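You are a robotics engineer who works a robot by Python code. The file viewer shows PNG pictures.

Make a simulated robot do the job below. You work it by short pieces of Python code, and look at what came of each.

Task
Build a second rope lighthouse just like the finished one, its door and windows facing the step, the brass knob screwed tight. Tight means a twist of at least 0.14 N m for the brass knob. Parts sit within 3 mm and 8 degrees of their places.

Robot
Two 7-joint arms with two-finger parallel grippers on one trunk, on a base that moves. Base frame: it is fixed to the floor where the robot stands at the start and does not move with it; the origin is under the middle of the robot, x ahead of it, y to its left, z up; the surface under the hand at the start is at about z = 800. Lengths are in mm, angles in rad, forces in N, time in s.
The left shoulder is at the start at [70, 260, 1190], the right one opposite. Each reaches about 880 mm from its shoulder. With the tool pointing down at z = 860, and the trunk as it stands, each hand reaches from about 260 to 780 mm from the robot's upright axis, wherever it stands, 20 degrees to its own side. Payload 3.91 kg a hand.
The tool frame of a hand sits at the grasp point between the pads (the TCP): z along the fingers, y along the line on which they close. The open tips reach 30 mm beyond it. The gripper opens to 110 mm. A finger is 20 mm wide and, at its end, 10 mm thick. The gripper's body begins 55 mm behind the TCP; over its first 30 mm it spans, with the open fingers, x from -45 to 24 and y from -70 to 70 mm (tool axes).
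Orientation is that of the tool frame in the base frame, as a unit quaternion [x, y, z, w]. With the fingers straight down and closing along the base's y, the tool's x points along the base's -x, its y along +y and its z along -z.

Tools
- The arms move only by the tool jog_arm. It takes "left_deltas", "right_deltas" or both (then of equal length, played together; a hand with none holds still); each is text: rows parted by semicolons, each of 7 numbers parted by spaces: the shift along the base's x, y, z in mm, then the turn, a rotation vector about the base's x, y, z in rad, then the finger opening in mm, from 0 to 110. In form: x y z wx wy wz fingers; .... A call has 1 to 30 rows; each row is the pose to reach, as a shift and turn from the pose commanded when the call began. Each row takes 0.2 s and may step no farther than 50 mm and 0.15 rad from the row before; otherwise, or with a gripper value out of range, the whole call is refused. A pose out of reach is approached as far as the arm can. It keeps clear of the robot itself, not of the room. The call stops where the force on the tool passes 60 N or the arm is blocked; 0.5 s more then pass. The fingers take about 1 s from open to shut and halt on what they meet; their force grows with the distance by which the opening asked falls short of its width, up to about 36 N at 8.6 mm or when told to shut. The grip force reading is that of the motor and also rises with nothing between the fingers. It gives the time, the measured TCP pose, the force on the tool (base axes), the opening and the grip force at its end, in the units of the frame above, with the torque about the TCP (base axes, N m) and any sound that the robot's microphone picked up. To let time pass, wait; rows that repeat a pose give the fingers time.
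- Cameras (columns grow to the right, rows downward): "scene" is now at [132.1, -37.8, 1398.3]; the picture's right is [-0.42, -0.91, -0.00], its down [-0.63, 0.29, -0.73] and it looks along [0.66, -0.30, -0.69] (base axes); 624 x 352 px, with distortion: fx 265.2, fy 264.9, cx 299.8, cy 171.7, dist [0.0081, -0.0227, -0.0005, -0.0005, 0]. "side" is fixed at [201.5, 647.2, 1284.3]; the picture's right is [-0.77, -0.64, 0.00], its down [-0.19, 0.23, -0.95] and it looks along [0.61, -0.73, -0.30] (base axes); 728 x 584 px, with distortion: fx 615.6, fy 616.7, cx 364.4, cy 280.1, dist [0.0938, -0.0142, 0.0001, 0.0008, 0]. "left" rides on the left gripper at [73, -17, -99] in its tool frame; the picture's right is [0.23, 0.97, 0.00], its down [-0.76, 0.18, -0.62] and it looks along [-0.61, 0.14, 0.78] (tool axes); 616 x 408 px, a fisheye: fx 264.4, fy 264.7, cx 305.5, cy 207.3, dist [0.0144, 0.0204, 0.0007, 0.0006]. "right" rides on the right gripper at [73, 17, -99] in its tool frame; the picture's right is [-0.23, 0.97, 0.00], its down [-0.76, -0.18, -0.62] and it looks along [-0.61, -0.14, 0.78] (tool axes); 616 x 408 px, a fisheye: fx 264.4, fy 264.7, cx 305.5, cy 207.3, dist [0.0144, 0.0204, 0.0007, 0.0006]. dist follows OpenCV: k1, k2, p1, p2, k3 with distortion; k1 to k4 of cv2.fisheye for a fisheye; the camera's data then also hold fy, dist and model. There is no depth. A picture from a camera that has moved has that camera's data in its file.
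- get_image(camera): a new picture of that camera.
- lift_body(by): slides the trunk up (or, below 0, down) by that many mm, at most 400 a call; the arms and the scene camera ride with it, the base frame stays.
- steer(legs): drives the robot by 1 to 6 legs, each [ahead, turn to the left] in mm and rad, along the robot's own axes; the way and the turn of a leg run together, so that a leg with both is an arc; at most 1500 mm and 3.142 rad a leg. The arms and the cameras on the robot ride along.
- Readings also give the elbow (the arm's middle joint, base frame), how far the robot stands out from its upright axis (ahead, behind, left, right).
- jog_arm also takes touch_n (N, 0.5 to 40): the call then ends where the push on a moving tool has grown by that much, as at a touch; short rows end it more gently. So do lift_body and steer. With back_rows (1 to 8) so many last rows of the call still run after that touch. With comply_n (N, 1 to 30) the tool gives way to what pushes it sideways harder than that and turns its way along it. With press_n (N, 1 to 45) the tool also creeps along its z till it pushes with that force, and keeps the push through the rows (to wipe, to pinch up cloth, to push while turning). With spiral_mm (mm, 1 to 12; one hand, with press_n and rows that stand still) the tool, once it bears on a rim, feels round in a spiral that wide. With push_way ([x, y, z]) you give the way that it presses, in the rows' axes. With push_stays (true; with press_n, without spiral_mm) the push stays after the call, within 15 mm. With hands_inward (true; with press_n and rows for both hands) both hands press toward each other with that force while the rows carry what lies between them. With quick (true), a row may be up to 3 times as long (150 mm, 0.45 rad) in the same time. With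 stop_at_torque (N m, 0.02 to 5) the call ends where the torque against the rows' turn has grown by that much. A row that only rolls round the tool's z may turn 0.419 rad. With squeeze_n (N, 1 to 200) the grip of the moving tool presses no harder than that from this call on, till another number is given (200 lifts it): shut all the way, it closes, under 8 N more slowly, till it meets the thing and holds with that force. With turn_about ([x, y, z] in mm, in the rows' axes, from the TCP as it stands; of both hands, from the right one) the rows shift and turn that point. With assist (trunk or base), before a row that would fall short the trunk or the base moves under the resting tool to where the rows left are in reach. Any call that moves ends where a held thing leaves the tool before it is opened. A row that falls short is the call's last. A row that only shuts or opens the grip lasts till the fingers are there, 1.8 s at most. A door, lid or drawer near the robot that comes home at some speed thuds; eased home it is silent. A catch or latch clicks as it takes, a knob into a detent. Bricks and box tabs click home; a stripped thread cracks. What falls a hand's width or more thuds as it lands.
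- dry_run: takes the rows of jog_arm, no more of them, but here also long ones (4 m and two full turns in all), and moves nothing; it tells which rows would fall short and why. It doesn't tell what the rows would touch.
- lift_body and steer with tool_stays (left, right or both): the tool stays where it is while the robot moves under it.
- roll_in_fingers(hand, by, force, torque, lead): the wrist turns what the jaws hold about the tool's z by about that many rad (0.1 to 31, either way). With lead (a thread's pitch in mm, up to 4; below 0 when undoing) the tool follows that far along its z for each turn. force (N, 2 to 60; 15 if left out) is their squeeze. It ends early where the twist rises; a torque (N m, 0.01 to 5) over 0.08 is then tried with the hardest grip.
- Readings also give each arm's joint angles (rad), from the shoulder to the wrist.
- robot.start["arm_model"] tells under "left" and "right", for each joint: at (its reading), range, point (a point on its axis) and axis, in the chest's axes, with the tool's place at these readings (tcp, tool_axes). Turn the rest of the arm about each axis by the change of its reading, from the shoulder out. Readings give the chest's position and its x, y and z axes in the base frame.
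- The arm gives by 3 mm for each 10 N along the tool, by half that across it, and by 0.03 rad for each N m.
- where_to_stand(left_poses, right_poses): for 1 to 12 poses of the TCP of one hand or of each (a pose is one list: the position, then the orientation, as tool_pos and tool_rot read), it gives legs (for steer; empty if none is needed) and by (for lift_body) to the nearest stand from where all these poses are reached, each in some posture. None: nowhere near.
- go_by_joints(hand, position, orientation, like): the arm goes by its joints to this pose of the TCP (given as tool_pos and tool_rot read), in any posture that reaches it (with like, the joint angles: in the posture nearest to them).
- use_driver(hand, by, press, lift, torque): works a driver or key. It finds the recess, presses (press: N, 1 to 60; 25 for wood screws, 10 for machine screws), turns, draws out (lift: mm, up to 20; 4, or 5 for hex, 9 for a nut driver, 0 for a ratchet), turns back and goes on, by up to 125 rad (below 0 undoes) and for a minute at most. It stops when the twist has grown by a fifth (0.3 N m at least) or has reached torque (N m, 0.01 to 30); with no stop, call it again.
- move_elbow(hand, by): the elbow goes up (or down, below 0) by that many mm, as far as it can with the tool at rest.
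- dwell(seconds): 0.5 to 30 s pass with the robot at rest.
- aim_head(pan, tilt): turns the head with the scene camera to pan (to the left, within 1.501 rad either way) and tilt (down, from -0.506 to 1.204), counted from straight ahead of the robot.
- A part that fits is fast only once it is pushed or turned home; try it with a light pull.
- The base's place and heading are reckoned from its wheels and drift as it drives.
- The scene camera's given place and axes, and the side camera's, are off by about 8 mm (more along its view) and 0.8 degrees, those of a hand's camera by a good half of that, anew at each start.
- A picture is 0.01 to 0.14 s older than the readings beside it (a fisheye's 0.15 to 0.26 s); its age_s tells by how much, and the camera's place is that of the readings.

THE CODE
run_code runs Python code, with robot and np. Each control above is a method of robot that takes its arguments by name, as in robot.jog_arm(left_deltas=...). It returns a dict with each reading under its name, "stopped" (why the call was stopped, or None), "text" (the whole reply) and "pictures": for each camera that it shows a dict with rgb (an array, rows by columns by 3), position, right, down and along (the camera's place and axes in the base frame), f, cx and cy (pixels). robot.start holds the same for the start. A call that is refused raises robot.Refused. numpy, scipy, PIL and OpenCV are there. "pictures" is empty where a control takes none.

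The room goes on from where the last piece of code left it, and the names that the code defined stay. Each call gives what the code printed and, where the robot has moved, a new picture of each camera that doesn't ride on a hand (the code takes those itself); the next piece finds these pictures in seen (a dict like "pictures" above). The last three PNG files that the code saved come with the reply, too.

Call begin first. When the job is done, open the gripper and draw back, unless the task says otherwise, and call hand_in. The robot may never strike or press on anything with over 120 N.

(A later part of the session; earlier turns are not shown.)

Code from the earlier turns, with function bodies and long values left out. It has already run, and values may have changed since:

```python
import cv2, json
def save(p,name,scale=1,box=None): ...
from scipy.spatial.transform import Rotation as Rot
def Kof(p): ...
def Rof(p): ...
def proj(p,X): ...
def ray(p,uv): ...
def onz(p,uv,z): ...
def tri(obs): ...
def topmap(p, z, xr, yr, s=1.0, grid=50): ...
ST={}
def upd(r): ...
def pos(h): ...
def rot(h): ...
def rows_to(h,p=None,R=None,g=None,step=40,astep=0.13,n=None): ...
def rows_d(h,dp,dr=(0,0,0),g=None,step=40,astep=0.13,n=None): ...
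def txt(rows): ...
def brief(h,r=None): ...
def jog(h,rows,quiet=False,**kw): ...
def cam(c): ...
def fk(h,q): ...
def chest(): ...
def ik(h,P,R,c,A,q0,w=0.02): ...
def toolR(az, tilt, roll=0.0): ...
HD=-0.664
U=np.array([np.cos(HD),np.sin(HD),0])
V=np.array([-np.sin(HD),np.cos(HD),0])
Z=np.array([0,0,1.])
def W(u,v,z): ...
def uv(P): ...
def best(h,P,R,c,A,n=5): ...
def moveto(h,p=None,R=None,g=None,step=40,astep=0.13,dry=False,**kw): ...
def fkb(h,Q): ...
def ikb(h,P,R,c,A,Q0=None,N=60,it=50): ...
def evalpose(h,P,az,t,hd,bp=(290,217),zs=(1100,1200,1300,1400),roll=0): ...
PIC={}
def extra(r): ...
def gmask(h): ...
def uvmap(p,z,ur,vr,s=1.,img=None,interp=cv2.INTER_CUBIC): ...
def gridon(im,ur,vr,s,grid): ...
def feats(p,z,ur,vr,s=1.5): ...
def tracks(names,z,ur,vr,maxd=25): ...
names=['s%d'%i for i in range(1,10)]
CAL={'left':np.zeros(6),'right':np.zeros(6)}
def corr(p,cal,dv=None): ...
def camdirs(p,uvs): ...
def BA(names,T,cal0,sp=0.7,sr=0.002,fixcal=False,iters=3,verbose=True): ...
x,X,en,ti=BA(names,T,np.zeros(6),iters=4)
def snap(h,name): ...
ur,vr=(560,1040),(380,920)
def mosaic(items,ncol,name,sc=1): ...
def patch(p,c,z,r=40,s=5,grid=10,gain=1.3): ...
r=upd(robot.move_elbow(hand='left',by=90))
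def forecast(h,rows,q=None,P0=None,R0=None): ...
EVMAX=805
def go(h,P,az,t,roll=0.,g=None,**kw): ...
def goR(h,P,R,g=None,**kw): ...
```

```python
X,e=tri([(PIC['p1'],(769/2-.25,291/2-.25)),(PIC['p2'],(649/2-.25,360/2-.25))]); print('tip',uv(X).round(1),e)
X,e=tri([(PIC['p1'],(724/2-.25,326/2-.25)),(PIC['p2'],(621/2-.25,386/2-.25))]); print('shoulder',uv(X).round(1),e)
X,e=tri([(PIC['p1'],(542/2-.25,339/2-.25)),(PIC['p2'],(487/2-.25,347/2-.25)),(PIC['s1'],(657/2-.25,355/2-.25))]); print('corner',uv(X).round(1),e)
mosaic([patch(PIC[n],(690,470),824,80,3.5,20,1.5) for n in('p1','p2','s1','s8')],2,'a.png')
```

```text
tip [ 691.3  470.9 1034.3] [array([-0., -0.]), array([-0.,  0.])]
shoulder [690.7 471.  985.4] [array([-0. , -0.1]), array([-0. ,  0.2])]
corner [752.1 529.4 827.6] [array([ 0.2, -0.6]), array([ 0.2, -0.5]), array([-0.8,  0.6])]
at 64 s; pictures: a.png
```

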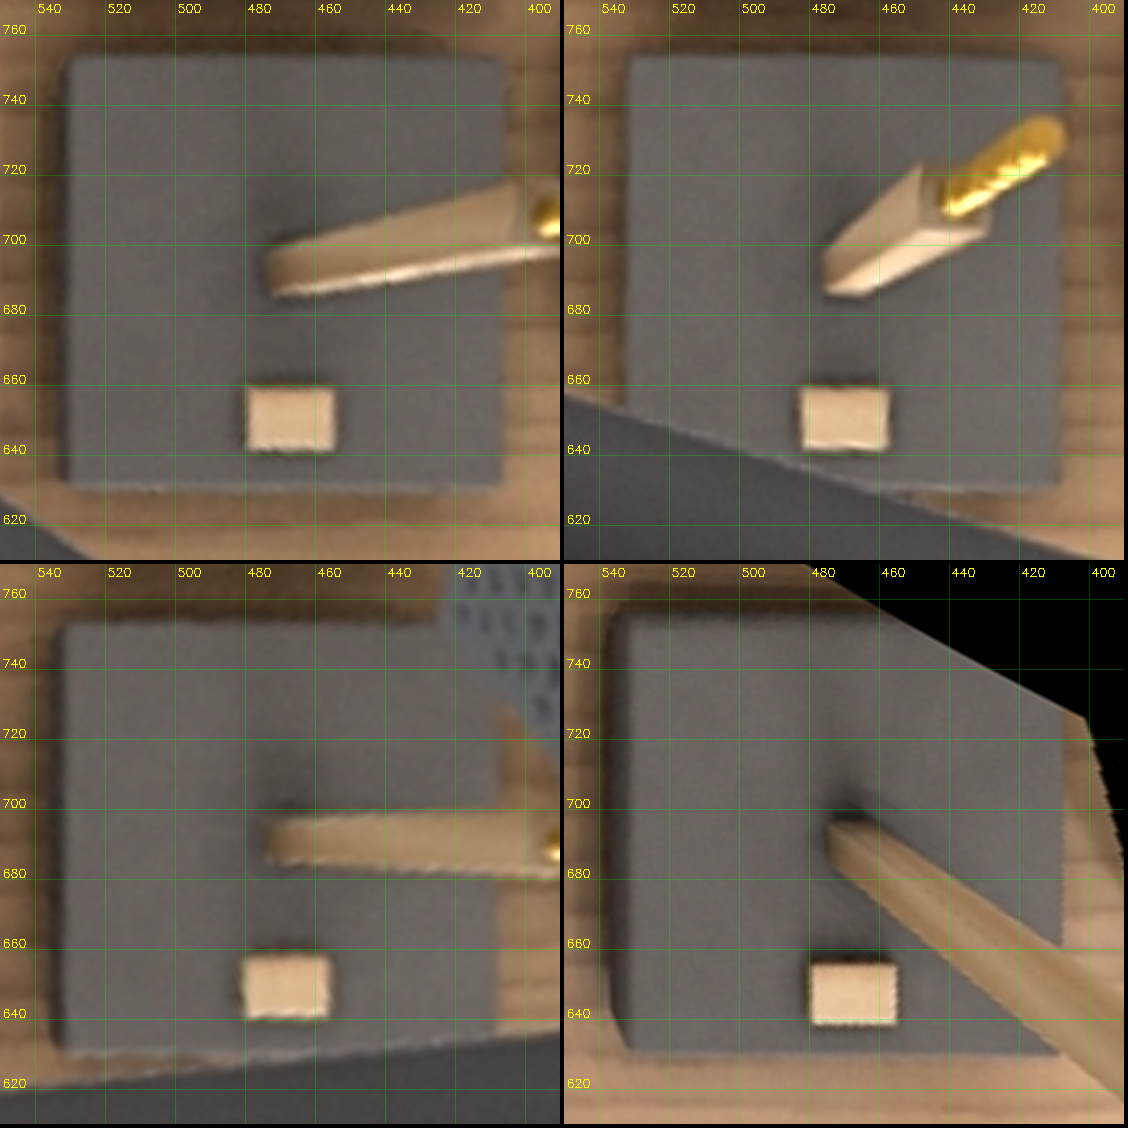

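```python
go('left',(668,480,1040),-0.3,0.95,0.0)
go('left',(668,478,965),-0.3,0.95,0.0); snap('left','p3'); save(PIC['p3'],'a.png',2)
go('left',(660,490,985),-0.3,1.25,0.0); snap('left','p4'); save(PIC['p4'],'b.png',2)
mosaic([patch(PIC[n],(691,471),985,20,12,5,1.2) for n in('p2','p3','p4')],3,'c.png')
```

```text
left uv [ 669.1  479.8 1039.8] elb [ 406.  772. 1301.] fc [ 407.  773. 1301.] q [ 1.59  0.72 -2.15  2.24 -0.1  -0.81 -1.38] F [-0.7, -0.2, -0.2] w 109.9
left uv [667.4 479.2 967.2] elb [ 398.  768. 1226.] fc [ 400.  765. 1229.] q [ 1.37  0.71 -2.15  2.12  0.16 -0.78 -1.68] F [-0.1, -0.3, -0.4] w 109.9
left uv [659.  490.7 984.8] elb [ 348.  776. 1172.] fc [ 349.  775. 1169.] q [ 1.12  0.8  -2.1   2.1   0.69 -0.57 -2.18] F [0.8, -0.5, 1.0] w 109.9
at 68 s; pictures: scene, side, a.png, b.png, c.png
```

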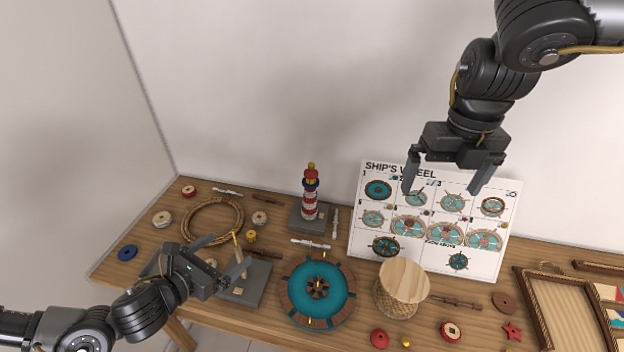

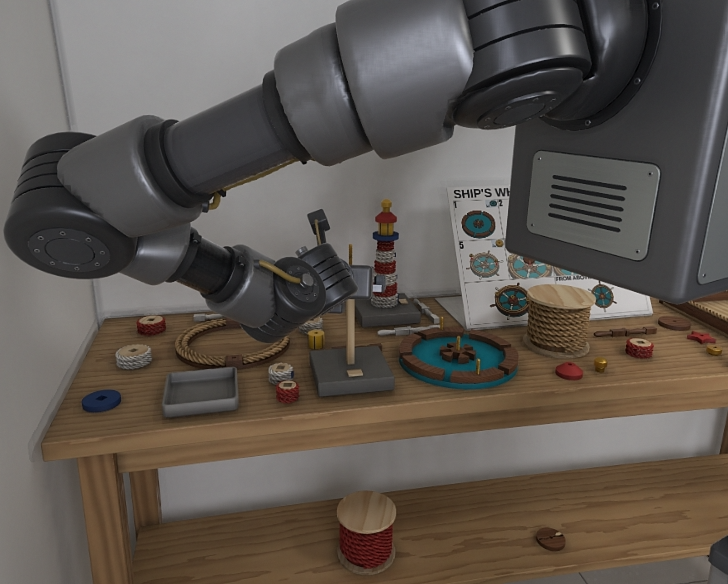

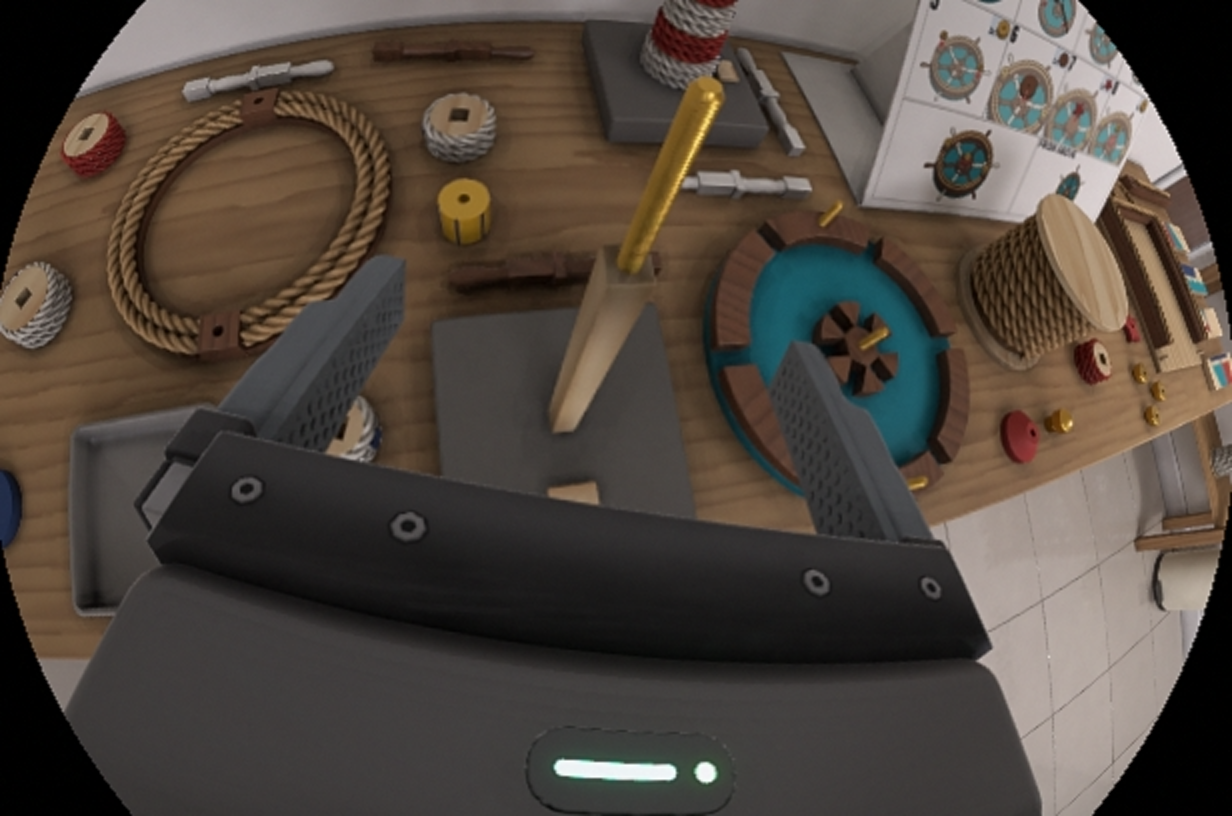

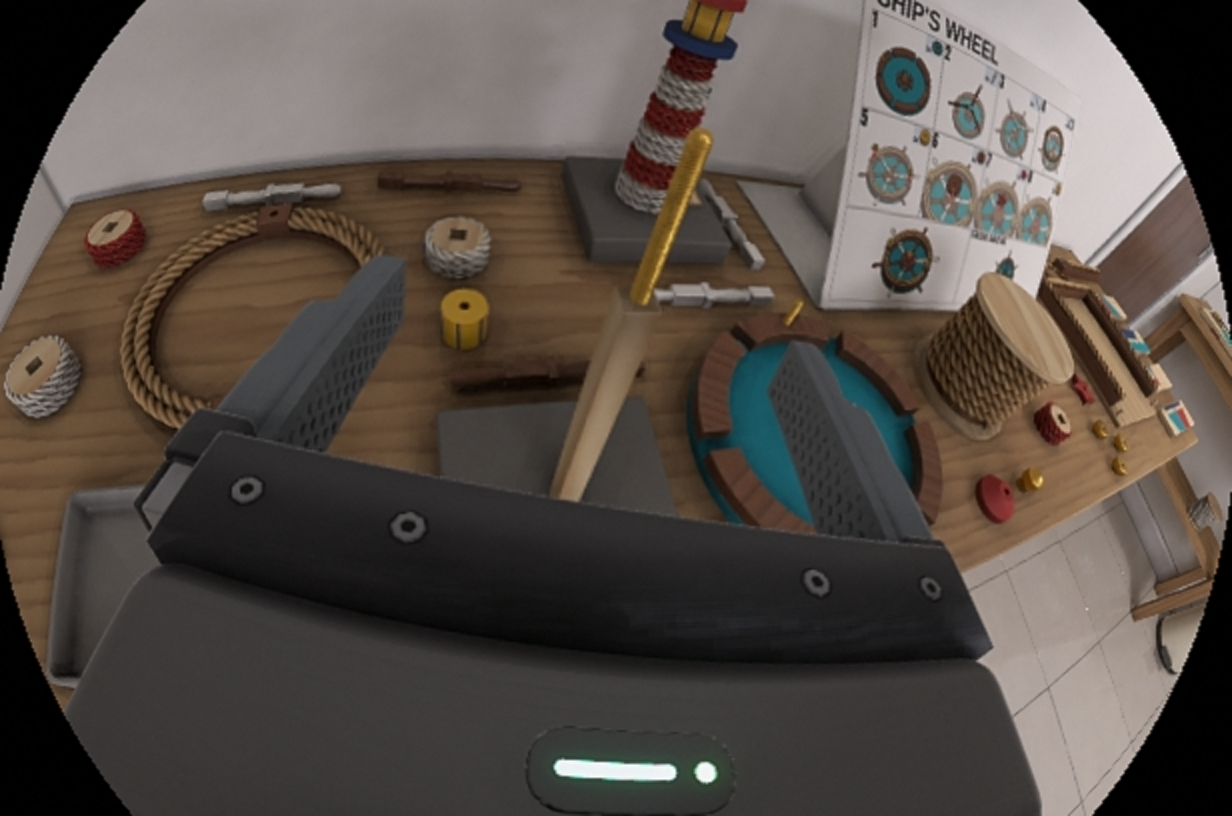

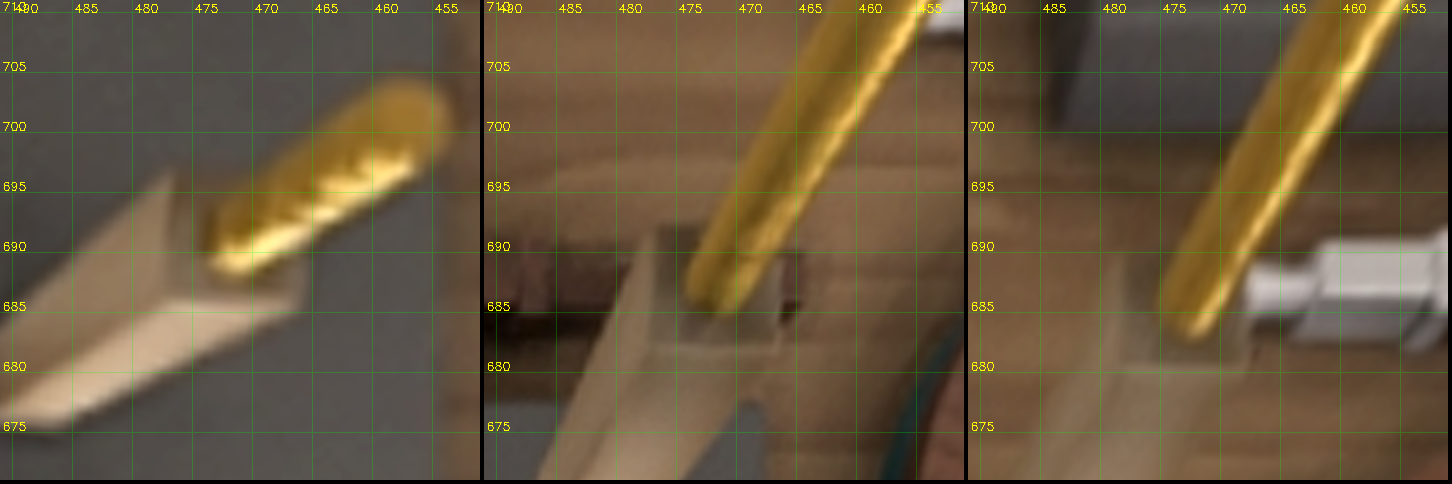

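```python
def triuv(obs,z):
    X,e=tri([(PIC[n],proj(PIC[n],W(a,b,z))) for n,a,b in obs]); return uv(X).round(2),e
print(triuv([('p2',686,477),('p3',682.3,477),('p4',680.6,478.3)],985))
print(triuv([('p2',685.6,465.5),('p3',682,466.3),('p4',680.6,468.3)],985))
print(triuv([('p2',696.3,476.5),('p3',692.3,476.7),('p4',690.5,478.5)],985))
def sidemap(p,c,zr,hw=40,s=4,grid=10,gain=1.3,az=None):
    C=W(c[0],c[1],0); d=C-p['position']; d[2]=0; d/=np.linalg.norm(d)
    if az is not None: d=np.cos(az)*U+np.sin(az)*V
    rt=np.cross(d,Z)
    zs=np.arange(zr[1],zr[0],-1/s); ws=np.arange(-hw,hw,1/s)
    X=C+zs[:,None,None]*Z+ws[None,:,None]*rt
    px=np.nan_to_num(proj(p,X),nan=-10).astype(np.float32)
    im=np.clip(cv2.remap(p['rgb'],px[...,0],px[...,1],cv2.INTER_CUBIC)*float(gain),0,255).astype(np.uint8)
    return gridon(im,zr,(-hw,hw),s,grid) if grid else im
mosaic([sidemap(PIC[n],(691,471.3),(930,1045),20,8,5) for n in('p3','p4')],2,'a.png')
X,e=tri([(PIC['s1'],(1053/2,134/2)),(PIC['s2'],(1208/2,357/2))]); print('ref knob',uv(X),e)
mosaic([sidemap(PIC[n],uv(X),(800,1080),45,3.5,20) for n in('s1','s2','s7','p4')],4,'b.png')
```

```text
(array([686.49, 475.28, 977.98]), [array([0.6, 0.3]), array([-0.7, -1. ]), array([-0.4,  0.4])])
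(array([686.24, 463.93, 978.04]), [array([-0. ,  0.2]), array([-0.9, -1.1]), array([0.8, 0.7])])
(array([697.35, 474.97, 977.67]), [array([0.3, 0.2]), array([-0.8, -0.8]), array([0.3, 0.4])])
ref knob [ 958.55063455  347.61103023 1042.56576733] [array([-0.1,  0.1]), array([ 0.1, -0.1])]
at 68 s; pictures: a.png, b.png
```

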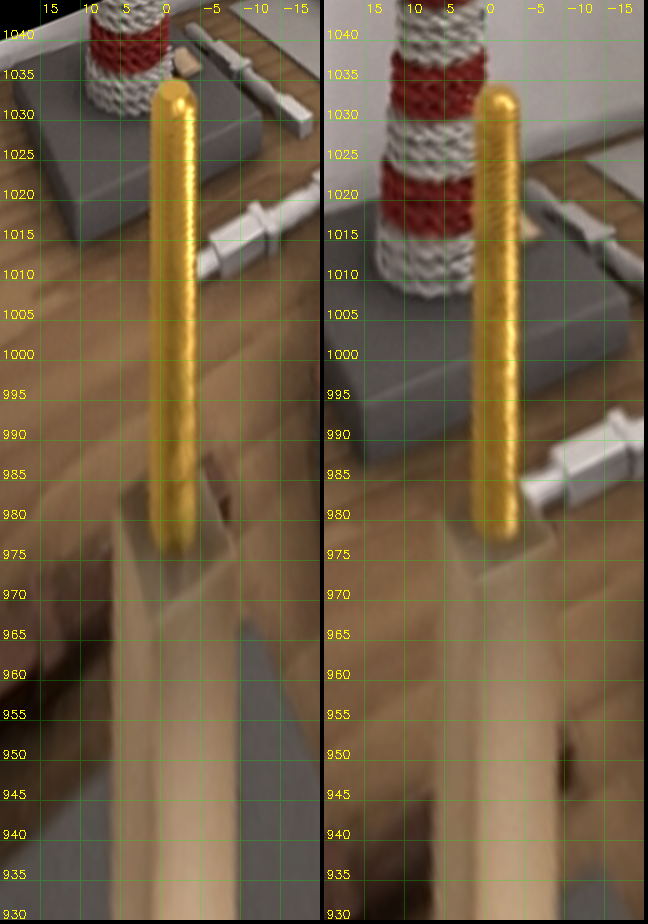

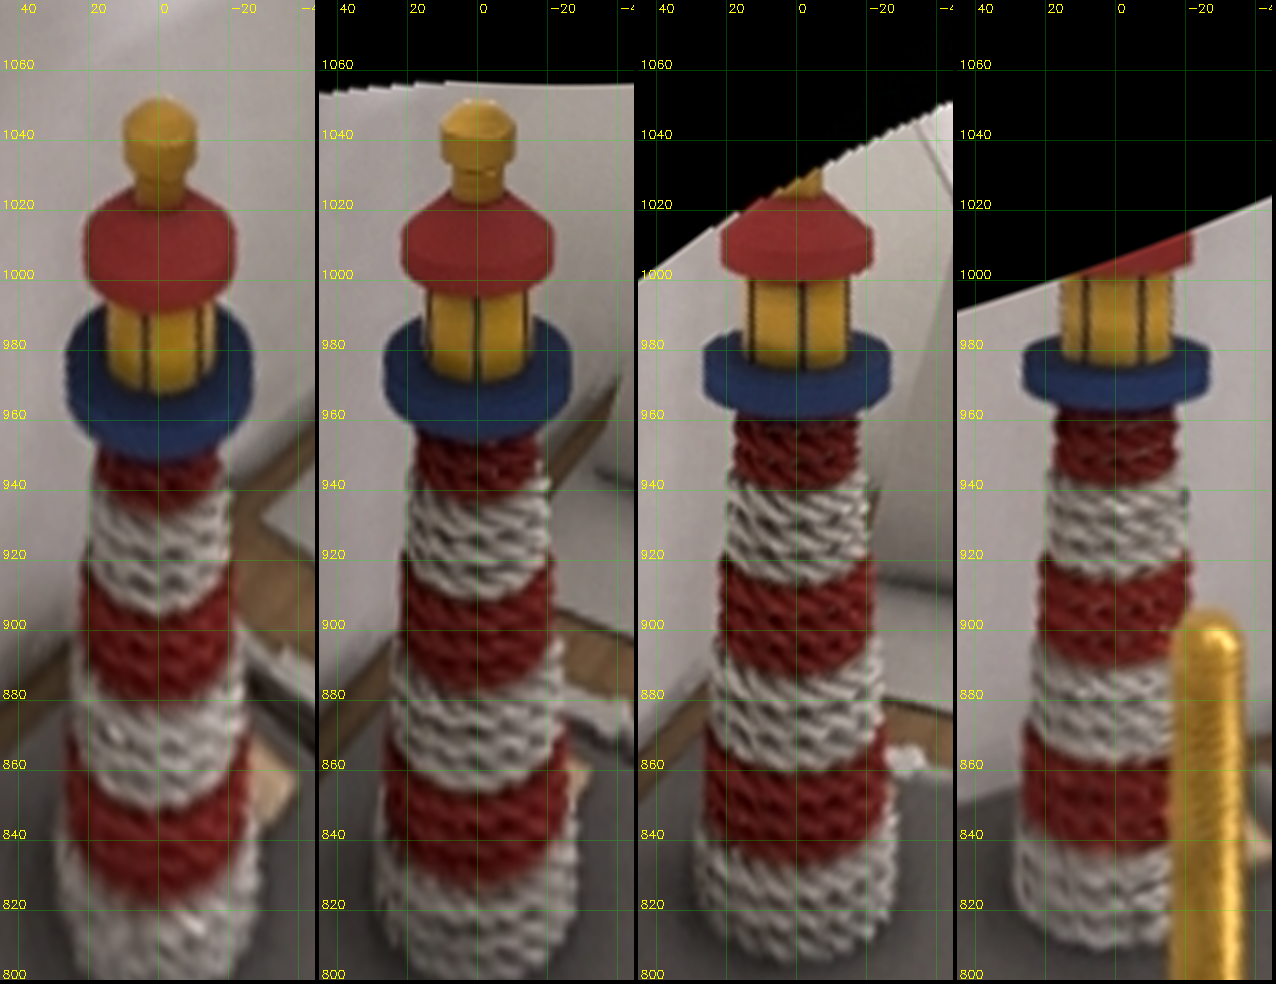

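```python
go('left',(640,520,1060),-0.2,0.95,0.0)
go('left',(720,640,1080),0.1,0.66,0.0)
for nm,P,az,t,ro in [('r1',(680,40,1080),0.1,0.66,0),('r2',(650,30,1010),0.1,0.55,0.5),('r3',(640,0,1000),0.1,0.3,-0.6)]:
    go('right',P,az,t,ro); snap('right',nm)
for n,f in zip(('r1','r2','r3'),'abc'): save(PIC[n],f+'.png',2)
```

```text
left uv [ 641.6  519.4 1061.4] elb [ 364.  797. 1312.] fc [ 369.  794. 1323.] q [ 1.66  0.84 -2.16  2.35 -0.16 -0.87 -1.32] F [0.2, -0.4, 0.0] w 109.9
left uv [ 719.6  642.1 1077.7] elb [ 399.  767. 1393.] fc [ 402.  759. 1408.] q [ 1.9   0.71 -2.16  1.92 -0.72 -0.39 -0.73] F [0.9, 0.4, 0.0] w 109.9
DRY: right hand would fall short: row 4, 5, 6 (row 4: joint 3, 4 at its end (1 is at the shoulder); short by 29.0 mm and 0.122 rad; the last pose is in reach with the trunk moved by -300.0 mm; with assist the robot looks for a place from which the rows are in reach)
Traceback (most recent call last):
  File "code23", line 5, in <module>
    go('right',P,az,t,ro); snap('right',nm)
    ~~^^^^^^^^^^^^^^^^^^^
  File "code19", line 10, in go
    return goR(h,W(*P),toolR(HD+az,t,roll),g,**kw)
  File "code19", line 15, in goR
    print('DRY:',d['text']); raise RuntimeError('not in reach')
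                             ^^^^^^^^^^^^^^^^^^^^^^^^^^^^^^^^^^
RuntimeError: not in reach
at 70 s; pictures: scene, side
```

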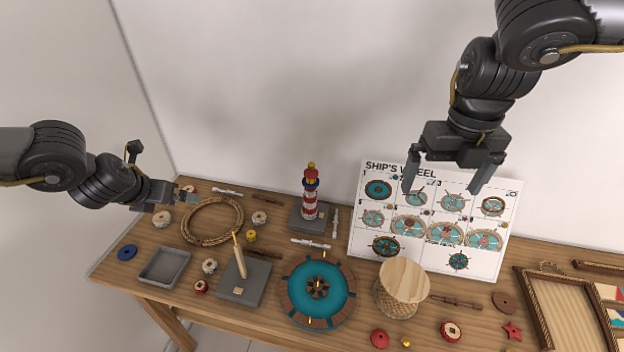

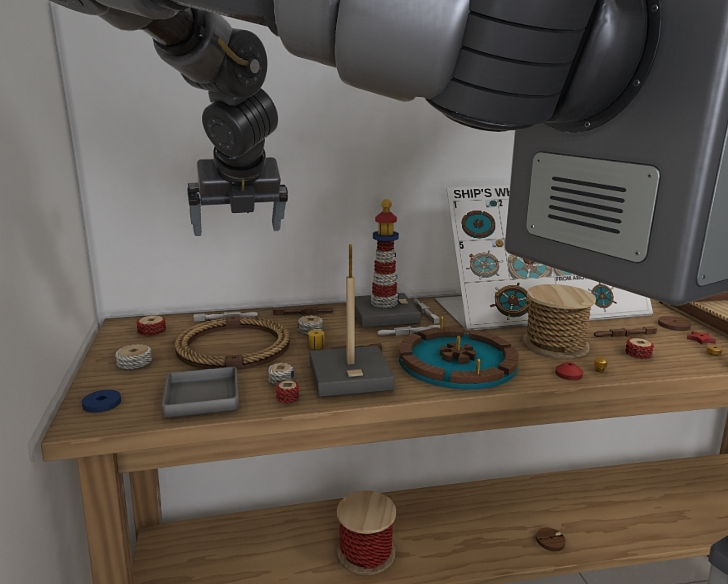

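```python
for nm,P,az,t,ro in [('r1',(700,60,1060),0.4,0.25,0),('r2',(660,30,990),0.4,0.25,0.7),('r3',(640,0,980),0.2,0.2,-0.9)]:
    go('right',P,az,t,ro); snap('right',nm)
for n,f in zip(('r1','r2','r3'),'abc'): save(PIC[n],f+'.png',2)
```

```text
right uv [ 701.7   60.2 1060.6] elb [ 721. -111. 1486.] fc [ 729. -140. 1448.] q [ 2.21  0.56 -2.55  2.51 -0.8  -0.35  0.04] F [-0.1, -0.3, 0.3] w 110.1
DRY: right hand would fall short: row 1, 2, 3, 4, 5, 6 (row 1: joint 3, 4 at its end (1 is at the shoulder); short by 15.0 mm and 0.122 rad; the last pose is in reach with the trunk moved by 50.0 mm; with assist the robot looks for a place from which the rows are in reach)
Traceback (most recent call last):
  File "code24", line 3, in <module>
    go('right',P,az,t,ro); snap('right',nm)
    ~~^^^^^^^^^^^^^^^^^^^
  File "code19", line 10, in go
    return goR(h,W(*P),toolR(HD+az,t,roll),g,**kw)
  File "code19", line 15, in goR
    print('DRY:',d['text']); raise RuntimeError('not in reach')
                             ^^^^^^^^^^^^^^^^^^^^^^^^^^^^^^^^^^
RuntimeError: not in reach
at 73 s; pictures: scene, side
```

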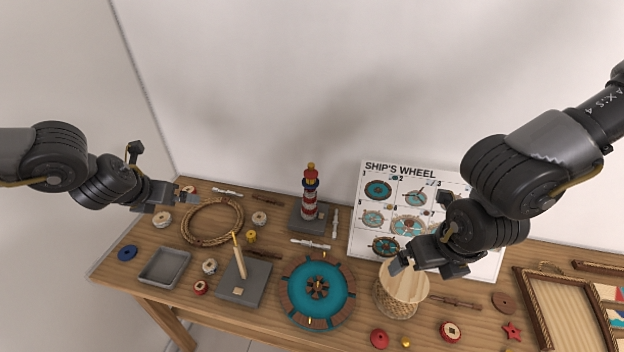

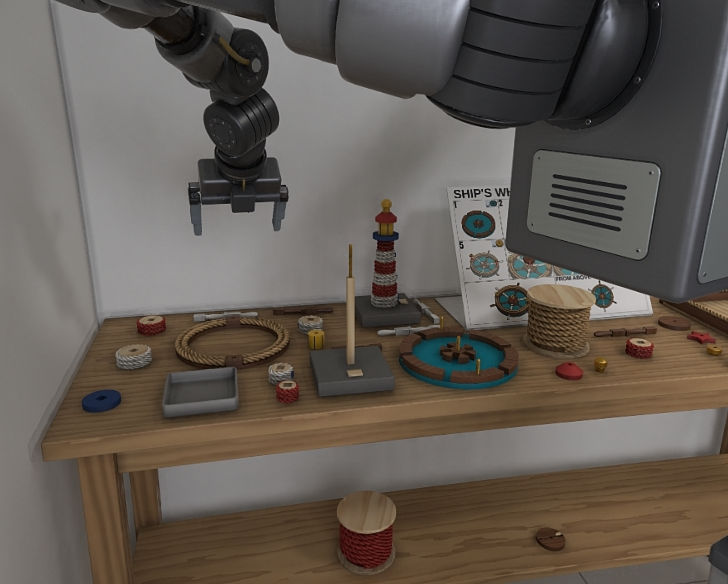

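```python
upd(robot.lift_body(by=90))
for nm,P,az,t,ro in [('r2',(690,60,990),0.4,0.15,0.7),('r3',(670,0,980),0.2,0.1,-0.9),('r4',(670,-20,980),0.2,0.1,-1.9),('r5',(690,-30,1000),0.0,0.2,0.0),('r6',(690,0,1000),0.0,0.1,1.6)]:
    go('right',P,az,t,ro); snap('right',nm)
mosaic([PIC['r%d'%i]['rgb'] for i in range(1,7)],2,'a.png',1.3)
```

```text
right uv [687.8  59.1 990.1] elb [ 755. -137. 1368.] fc [ 768.  -84. 1423.] q [ 1.53  0.7  -2.2   2.24 -1.02 -0.55  0.52] F [0.5, 0.8, 0.0] w 110.1
right uv [671.    1.9 978.8] elb [ 729. -201. 1354.] fc [ 737. -192. 1365.] q [ 1.44  0.88 -2.17  2.25 -1.02 -0.58 -1.05] F [-0.9, 0.7, -0.9] w 110.1
right uv [670.  -20.1 981.5] elb [ 715. -227. 1359.] fc [ 718. -224. 1358.] q [ 1.44  0.96 -2.18  2.27 -1.   -0.6  -2.13] F [-0.1, 0.8, 1.0] w 110.1
right uv [691.5 -32.3 999.8] elb [ 713. -233. 1366.] fc [ 715. -232. 1369.] q [ 1.48  0.98 -2.15  2.32 -1.1  -0.66  0.04] F [0.2, 0.6, -0.3] w 110.1
right uv [688.5   1.5 998.3] elb [ 733. -198. 1366.] fc [ 730. -204. 1367.] q [ 1.5   0.88 -2.11  2.27 -1.13 -0.51  1.71] F [0.2, -0.6, -0.8] w 110.1
at 91 s; pictures: scene, side, a.png
```

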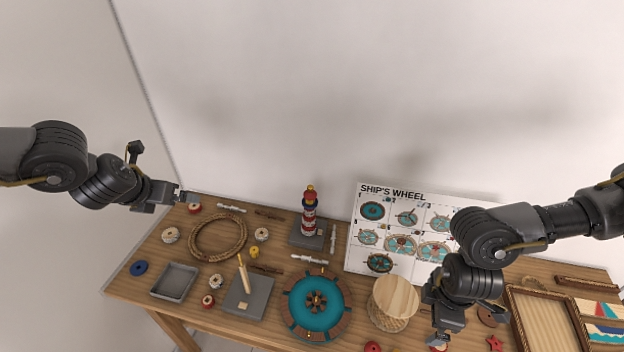

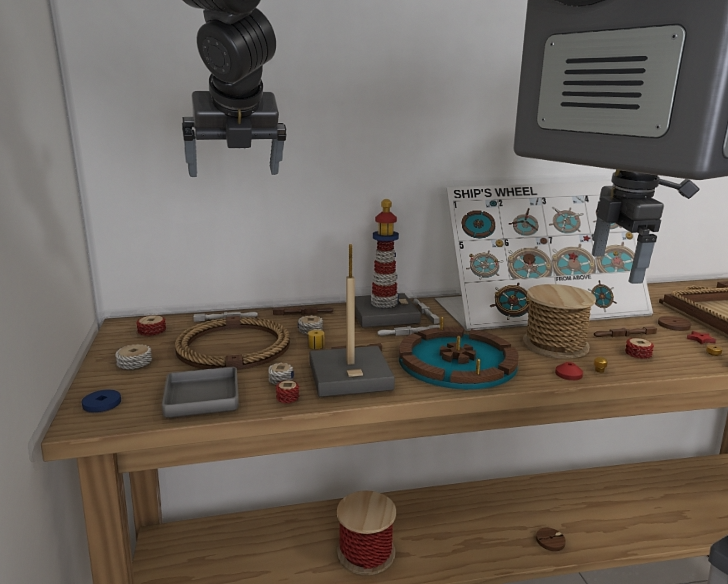

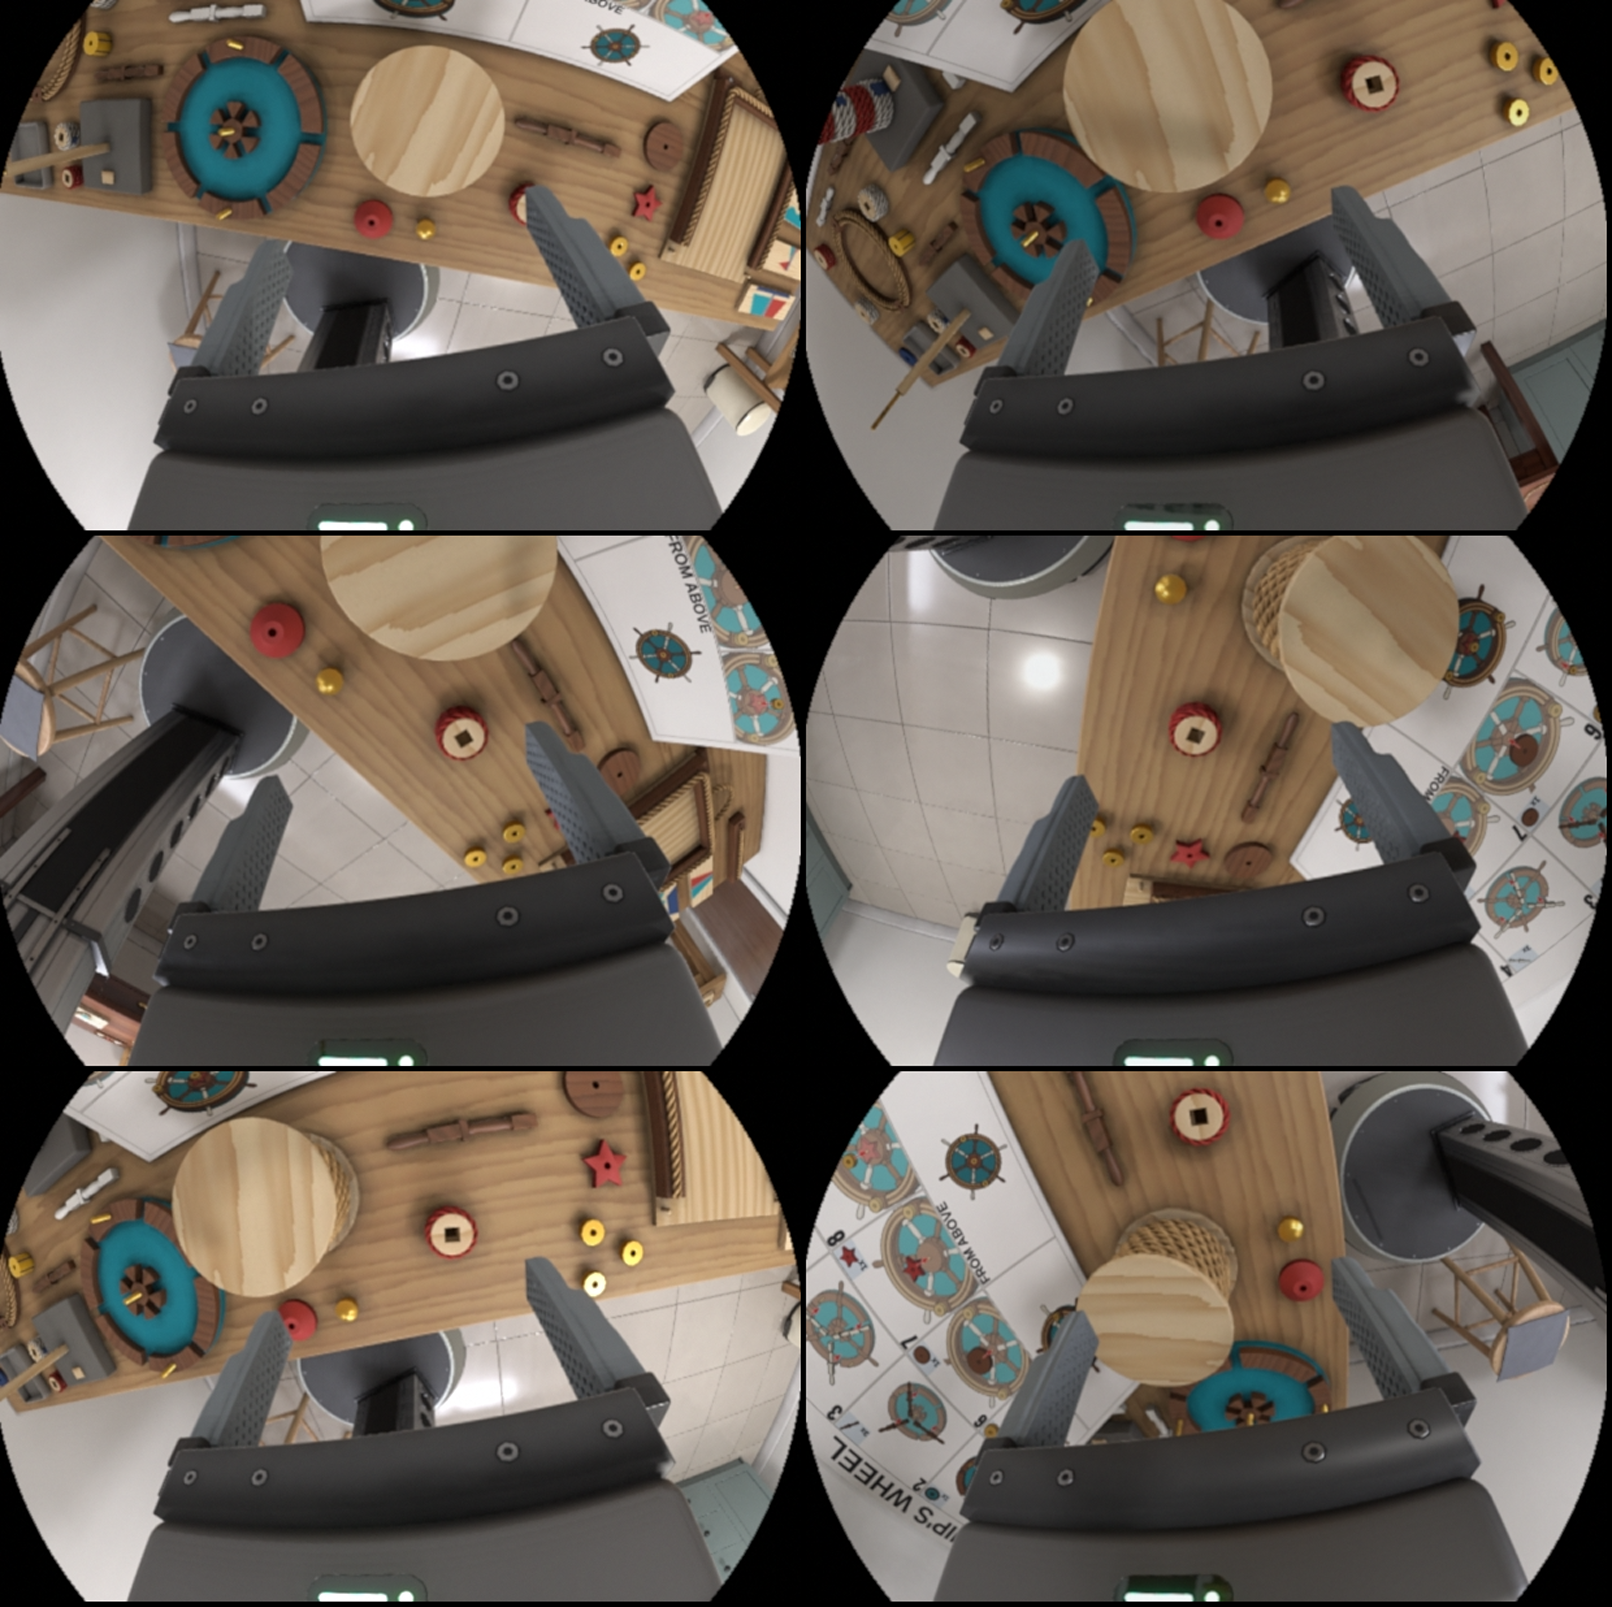

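```python
go('right',(700,60,1090),0.4,0.2,0.0)
go('right',(810,220,1060),0.75,0.9,0.0); snap('right','r7'); save(PIC['r7'],'a.png',2)
go('right',(830,240,990),0.8,1.2,0.0); snap('right','r8'); save(PIC['r8'],'b.png',2)
mosaic([sidemap(PIC[n],(958.5,347.6),(800,1080),45,3.5,20) for n in('r2','r7','r8')],4,'c.png')
```

```text
right uv [ 700.5   59.1 1091.2] elb [ 751. -159. 1425.] fc [ 748. -160. 1427.] q [ 1.71  0.77 -2.    2.44 -1.28 -0.39  0.01] F [1.1, 0.1, 0.0] w 110.1
right uv [ 809.   222.1 1059. ] elb [ 733. -168. 1296.] fc [ 730. -169. 1289.] q [ 1.25  0.78 -1.83  2.07 -0.23 -0.93 -1.39] F [-0.1, 0.3, 0.0] w 110.1
right uv [832.1 238.7 991.8] elb [ 697. -150. 1202.] fc [ 697. -150. 1201.] q [ 0.94  0.68 -1.92  1.75  0.64 -0.61 -2.05] F [-0.2, 0.5, 0.3] w 110.1
at 99 s; pictures: scene, side, a.png, b.png, c.png
```

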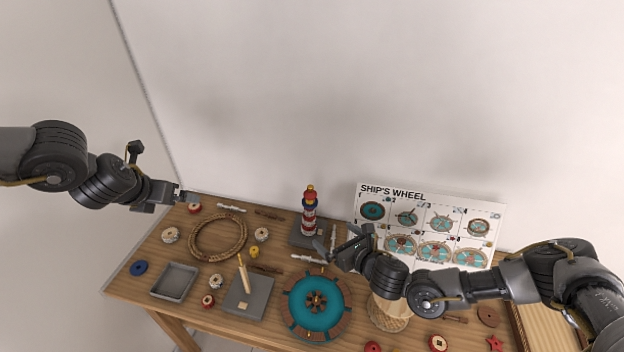

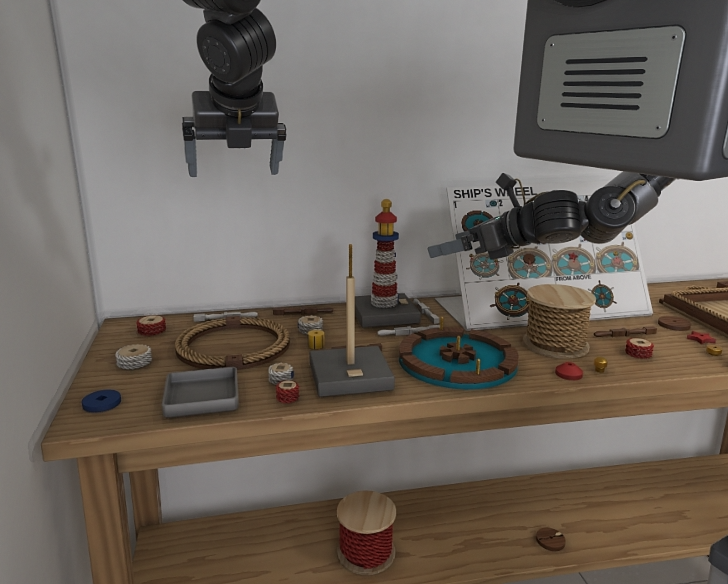

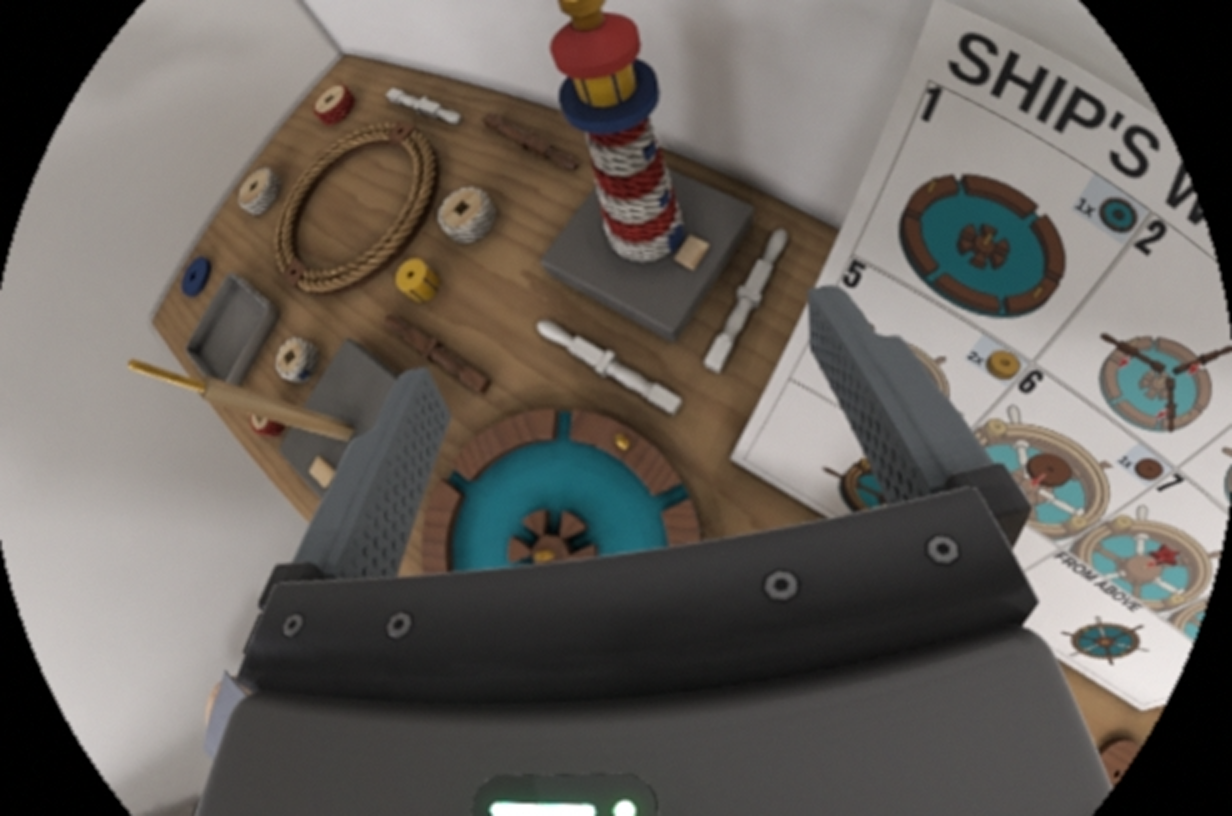

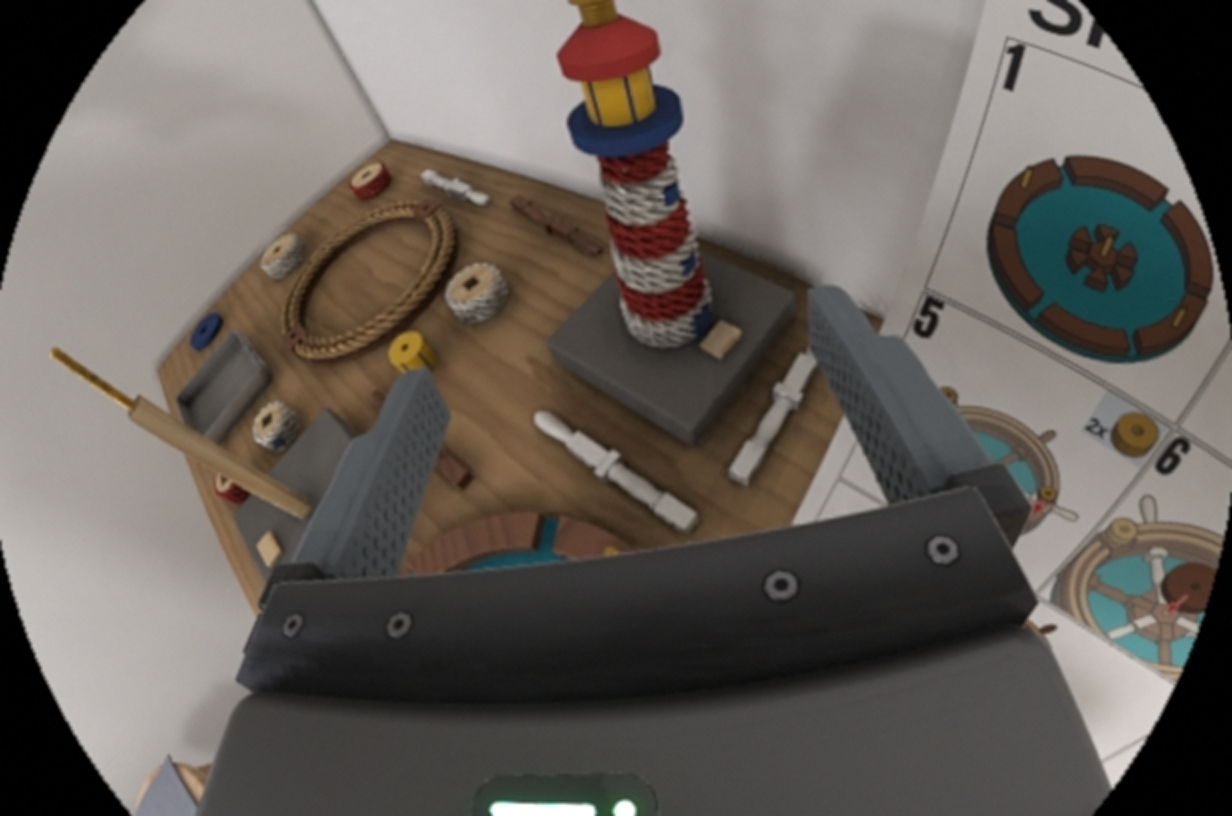

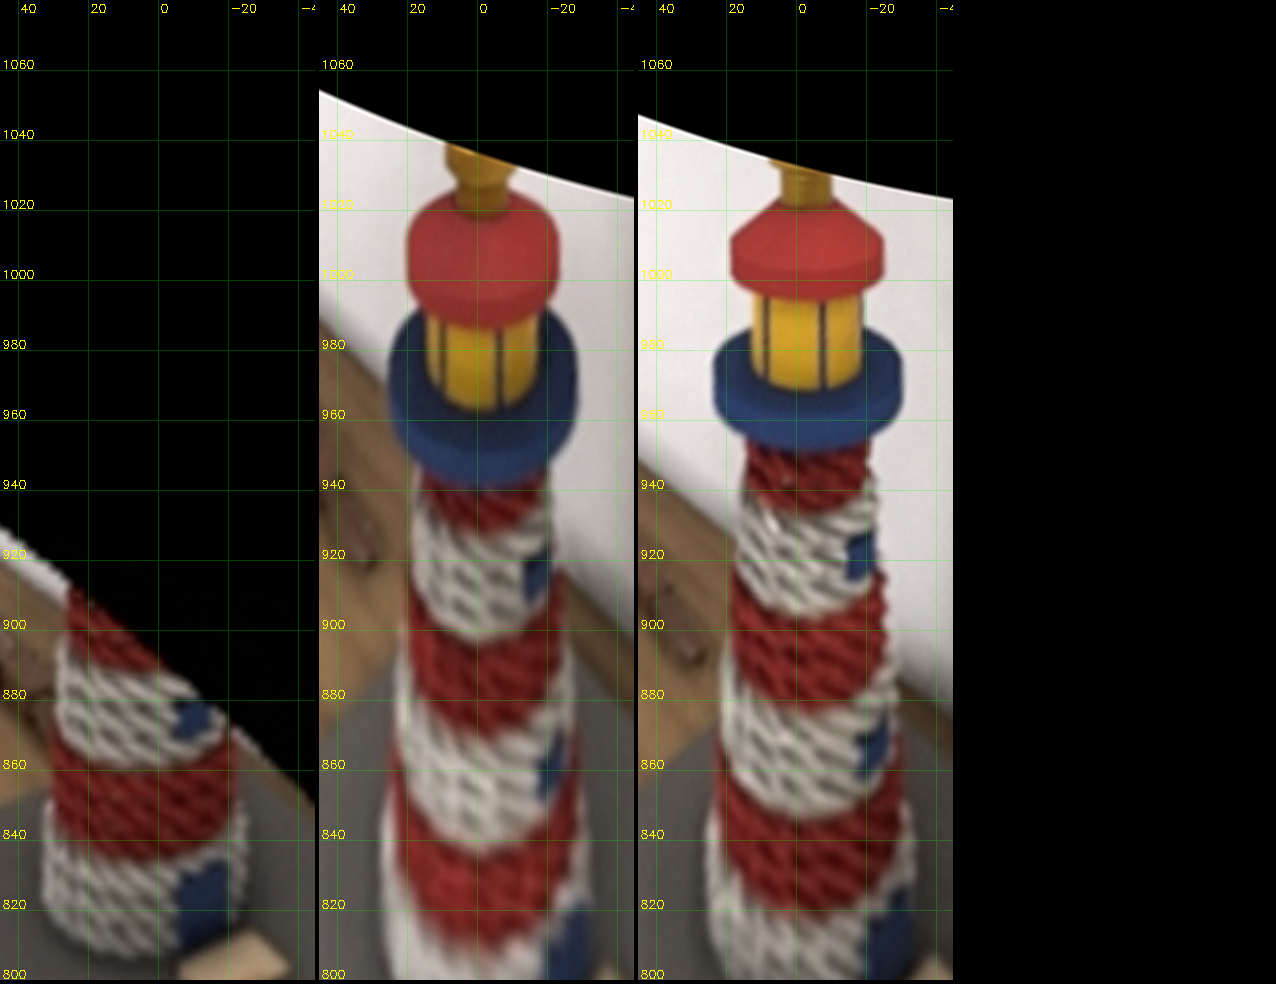

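```python
go('right',(740,300,1060),0.9,0.95,0.0); snap('right','r9')
go('right',(675,440,1070),0.9,0.95,0.0); snap('right','r10')
go('right',(675,445,985),0.9,0.95,0.0); snap('right','r11')
go('right',(640,380,1060),0.9,0.95,0.0)
rn=['r%d'%i for i in range(1,12)]
Tr=tracks(rn,812,(590,1000),(-260,700),20); print(len(Tr))
xr,Xr,en,ti=BA(rn,Tr,np.zeros(6),iters=4)
save(PIC['r11'],'a.png',2)
```

```text
right uv [ 741.3  299.6 1059.5] elb [ 738. -103. 1261.] fc [ 740. -103. 1261.] q [ 1.16  0.6  -1.84  2.1  -0.05 -1.03 -1.61] F [-0.3, 1.0, 0.9] w 110.1
right uv [ 672.8  439.9 1068.7] elb [ 715.   53. 1218.] fc [ 717.   51. 1220.] q [ 1.08  0.17 -1.61  1.88 -0.5  -1.23 -1.3 ] F [0.4, 0.7, -0.6] w 110.1
right uv [675.1 446.6 985.7] elb [ 716.   81. 1234.] fc [ 716.   82. 1235.] q [ 1.17  0.09 -2.05  1.69 -0.01 -1.1  -1.36] F [1.3, -0.5, 0.7] w 110.1
right uv [ 639.9  378.8 1060.9] elb [ 726.   11. 1223.] fc [ 728.   16. 1225.] q [ 1.09  0.28 -1.78  2.1  -0.26 -1.36 -1.4 ] F [-0.3, 0.3, 0.6] w 110.1
199
cal [-0.21 -3.17 -2.57] [-0.0051 -0.006   0.0012] median px 0.19
r1 [0.08 0.34 1.3 ] [ 0.0009 -0.     -0.0007] 103
r2 [ 0.15 -0.45 -0.38] [-0.0002 -0.0002  0.0015] 89
r3 [0.02 0.6  0.15] [ 0.0008 -0.0003  0.0005] 56
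r4 [ 0.46 -0.38  0.09] [-0.0012 -0.0013 -0.0002] 43
r5 [-0.69 -0.01 -0.23] [-0.0003  0.0014 -0.0003] 98
r6 [-0.06 -0.31 -0.55] [-0.0012  0.0009 -0.001 ] 38
r7 [-0.62 -0.46 -0.27] [0.0003 0.0012 0.001 ] 81
r8 [0.01 1.09 0.32] [0.0019 0.0003 0.0011] 52
r9 [ 0.1  -0.09 -0.51] [-0.0003  0.0005  0.0001] 68
r10 [ 0.19 -0.32 -0.01] [-0.0011 -0.0004 -0.0001] 36
r11 [ 0.36 -0.    0.07] [-0.     -0.0012 -0.0008] 46
at 106 s; pictures: scene, side, a.png
```

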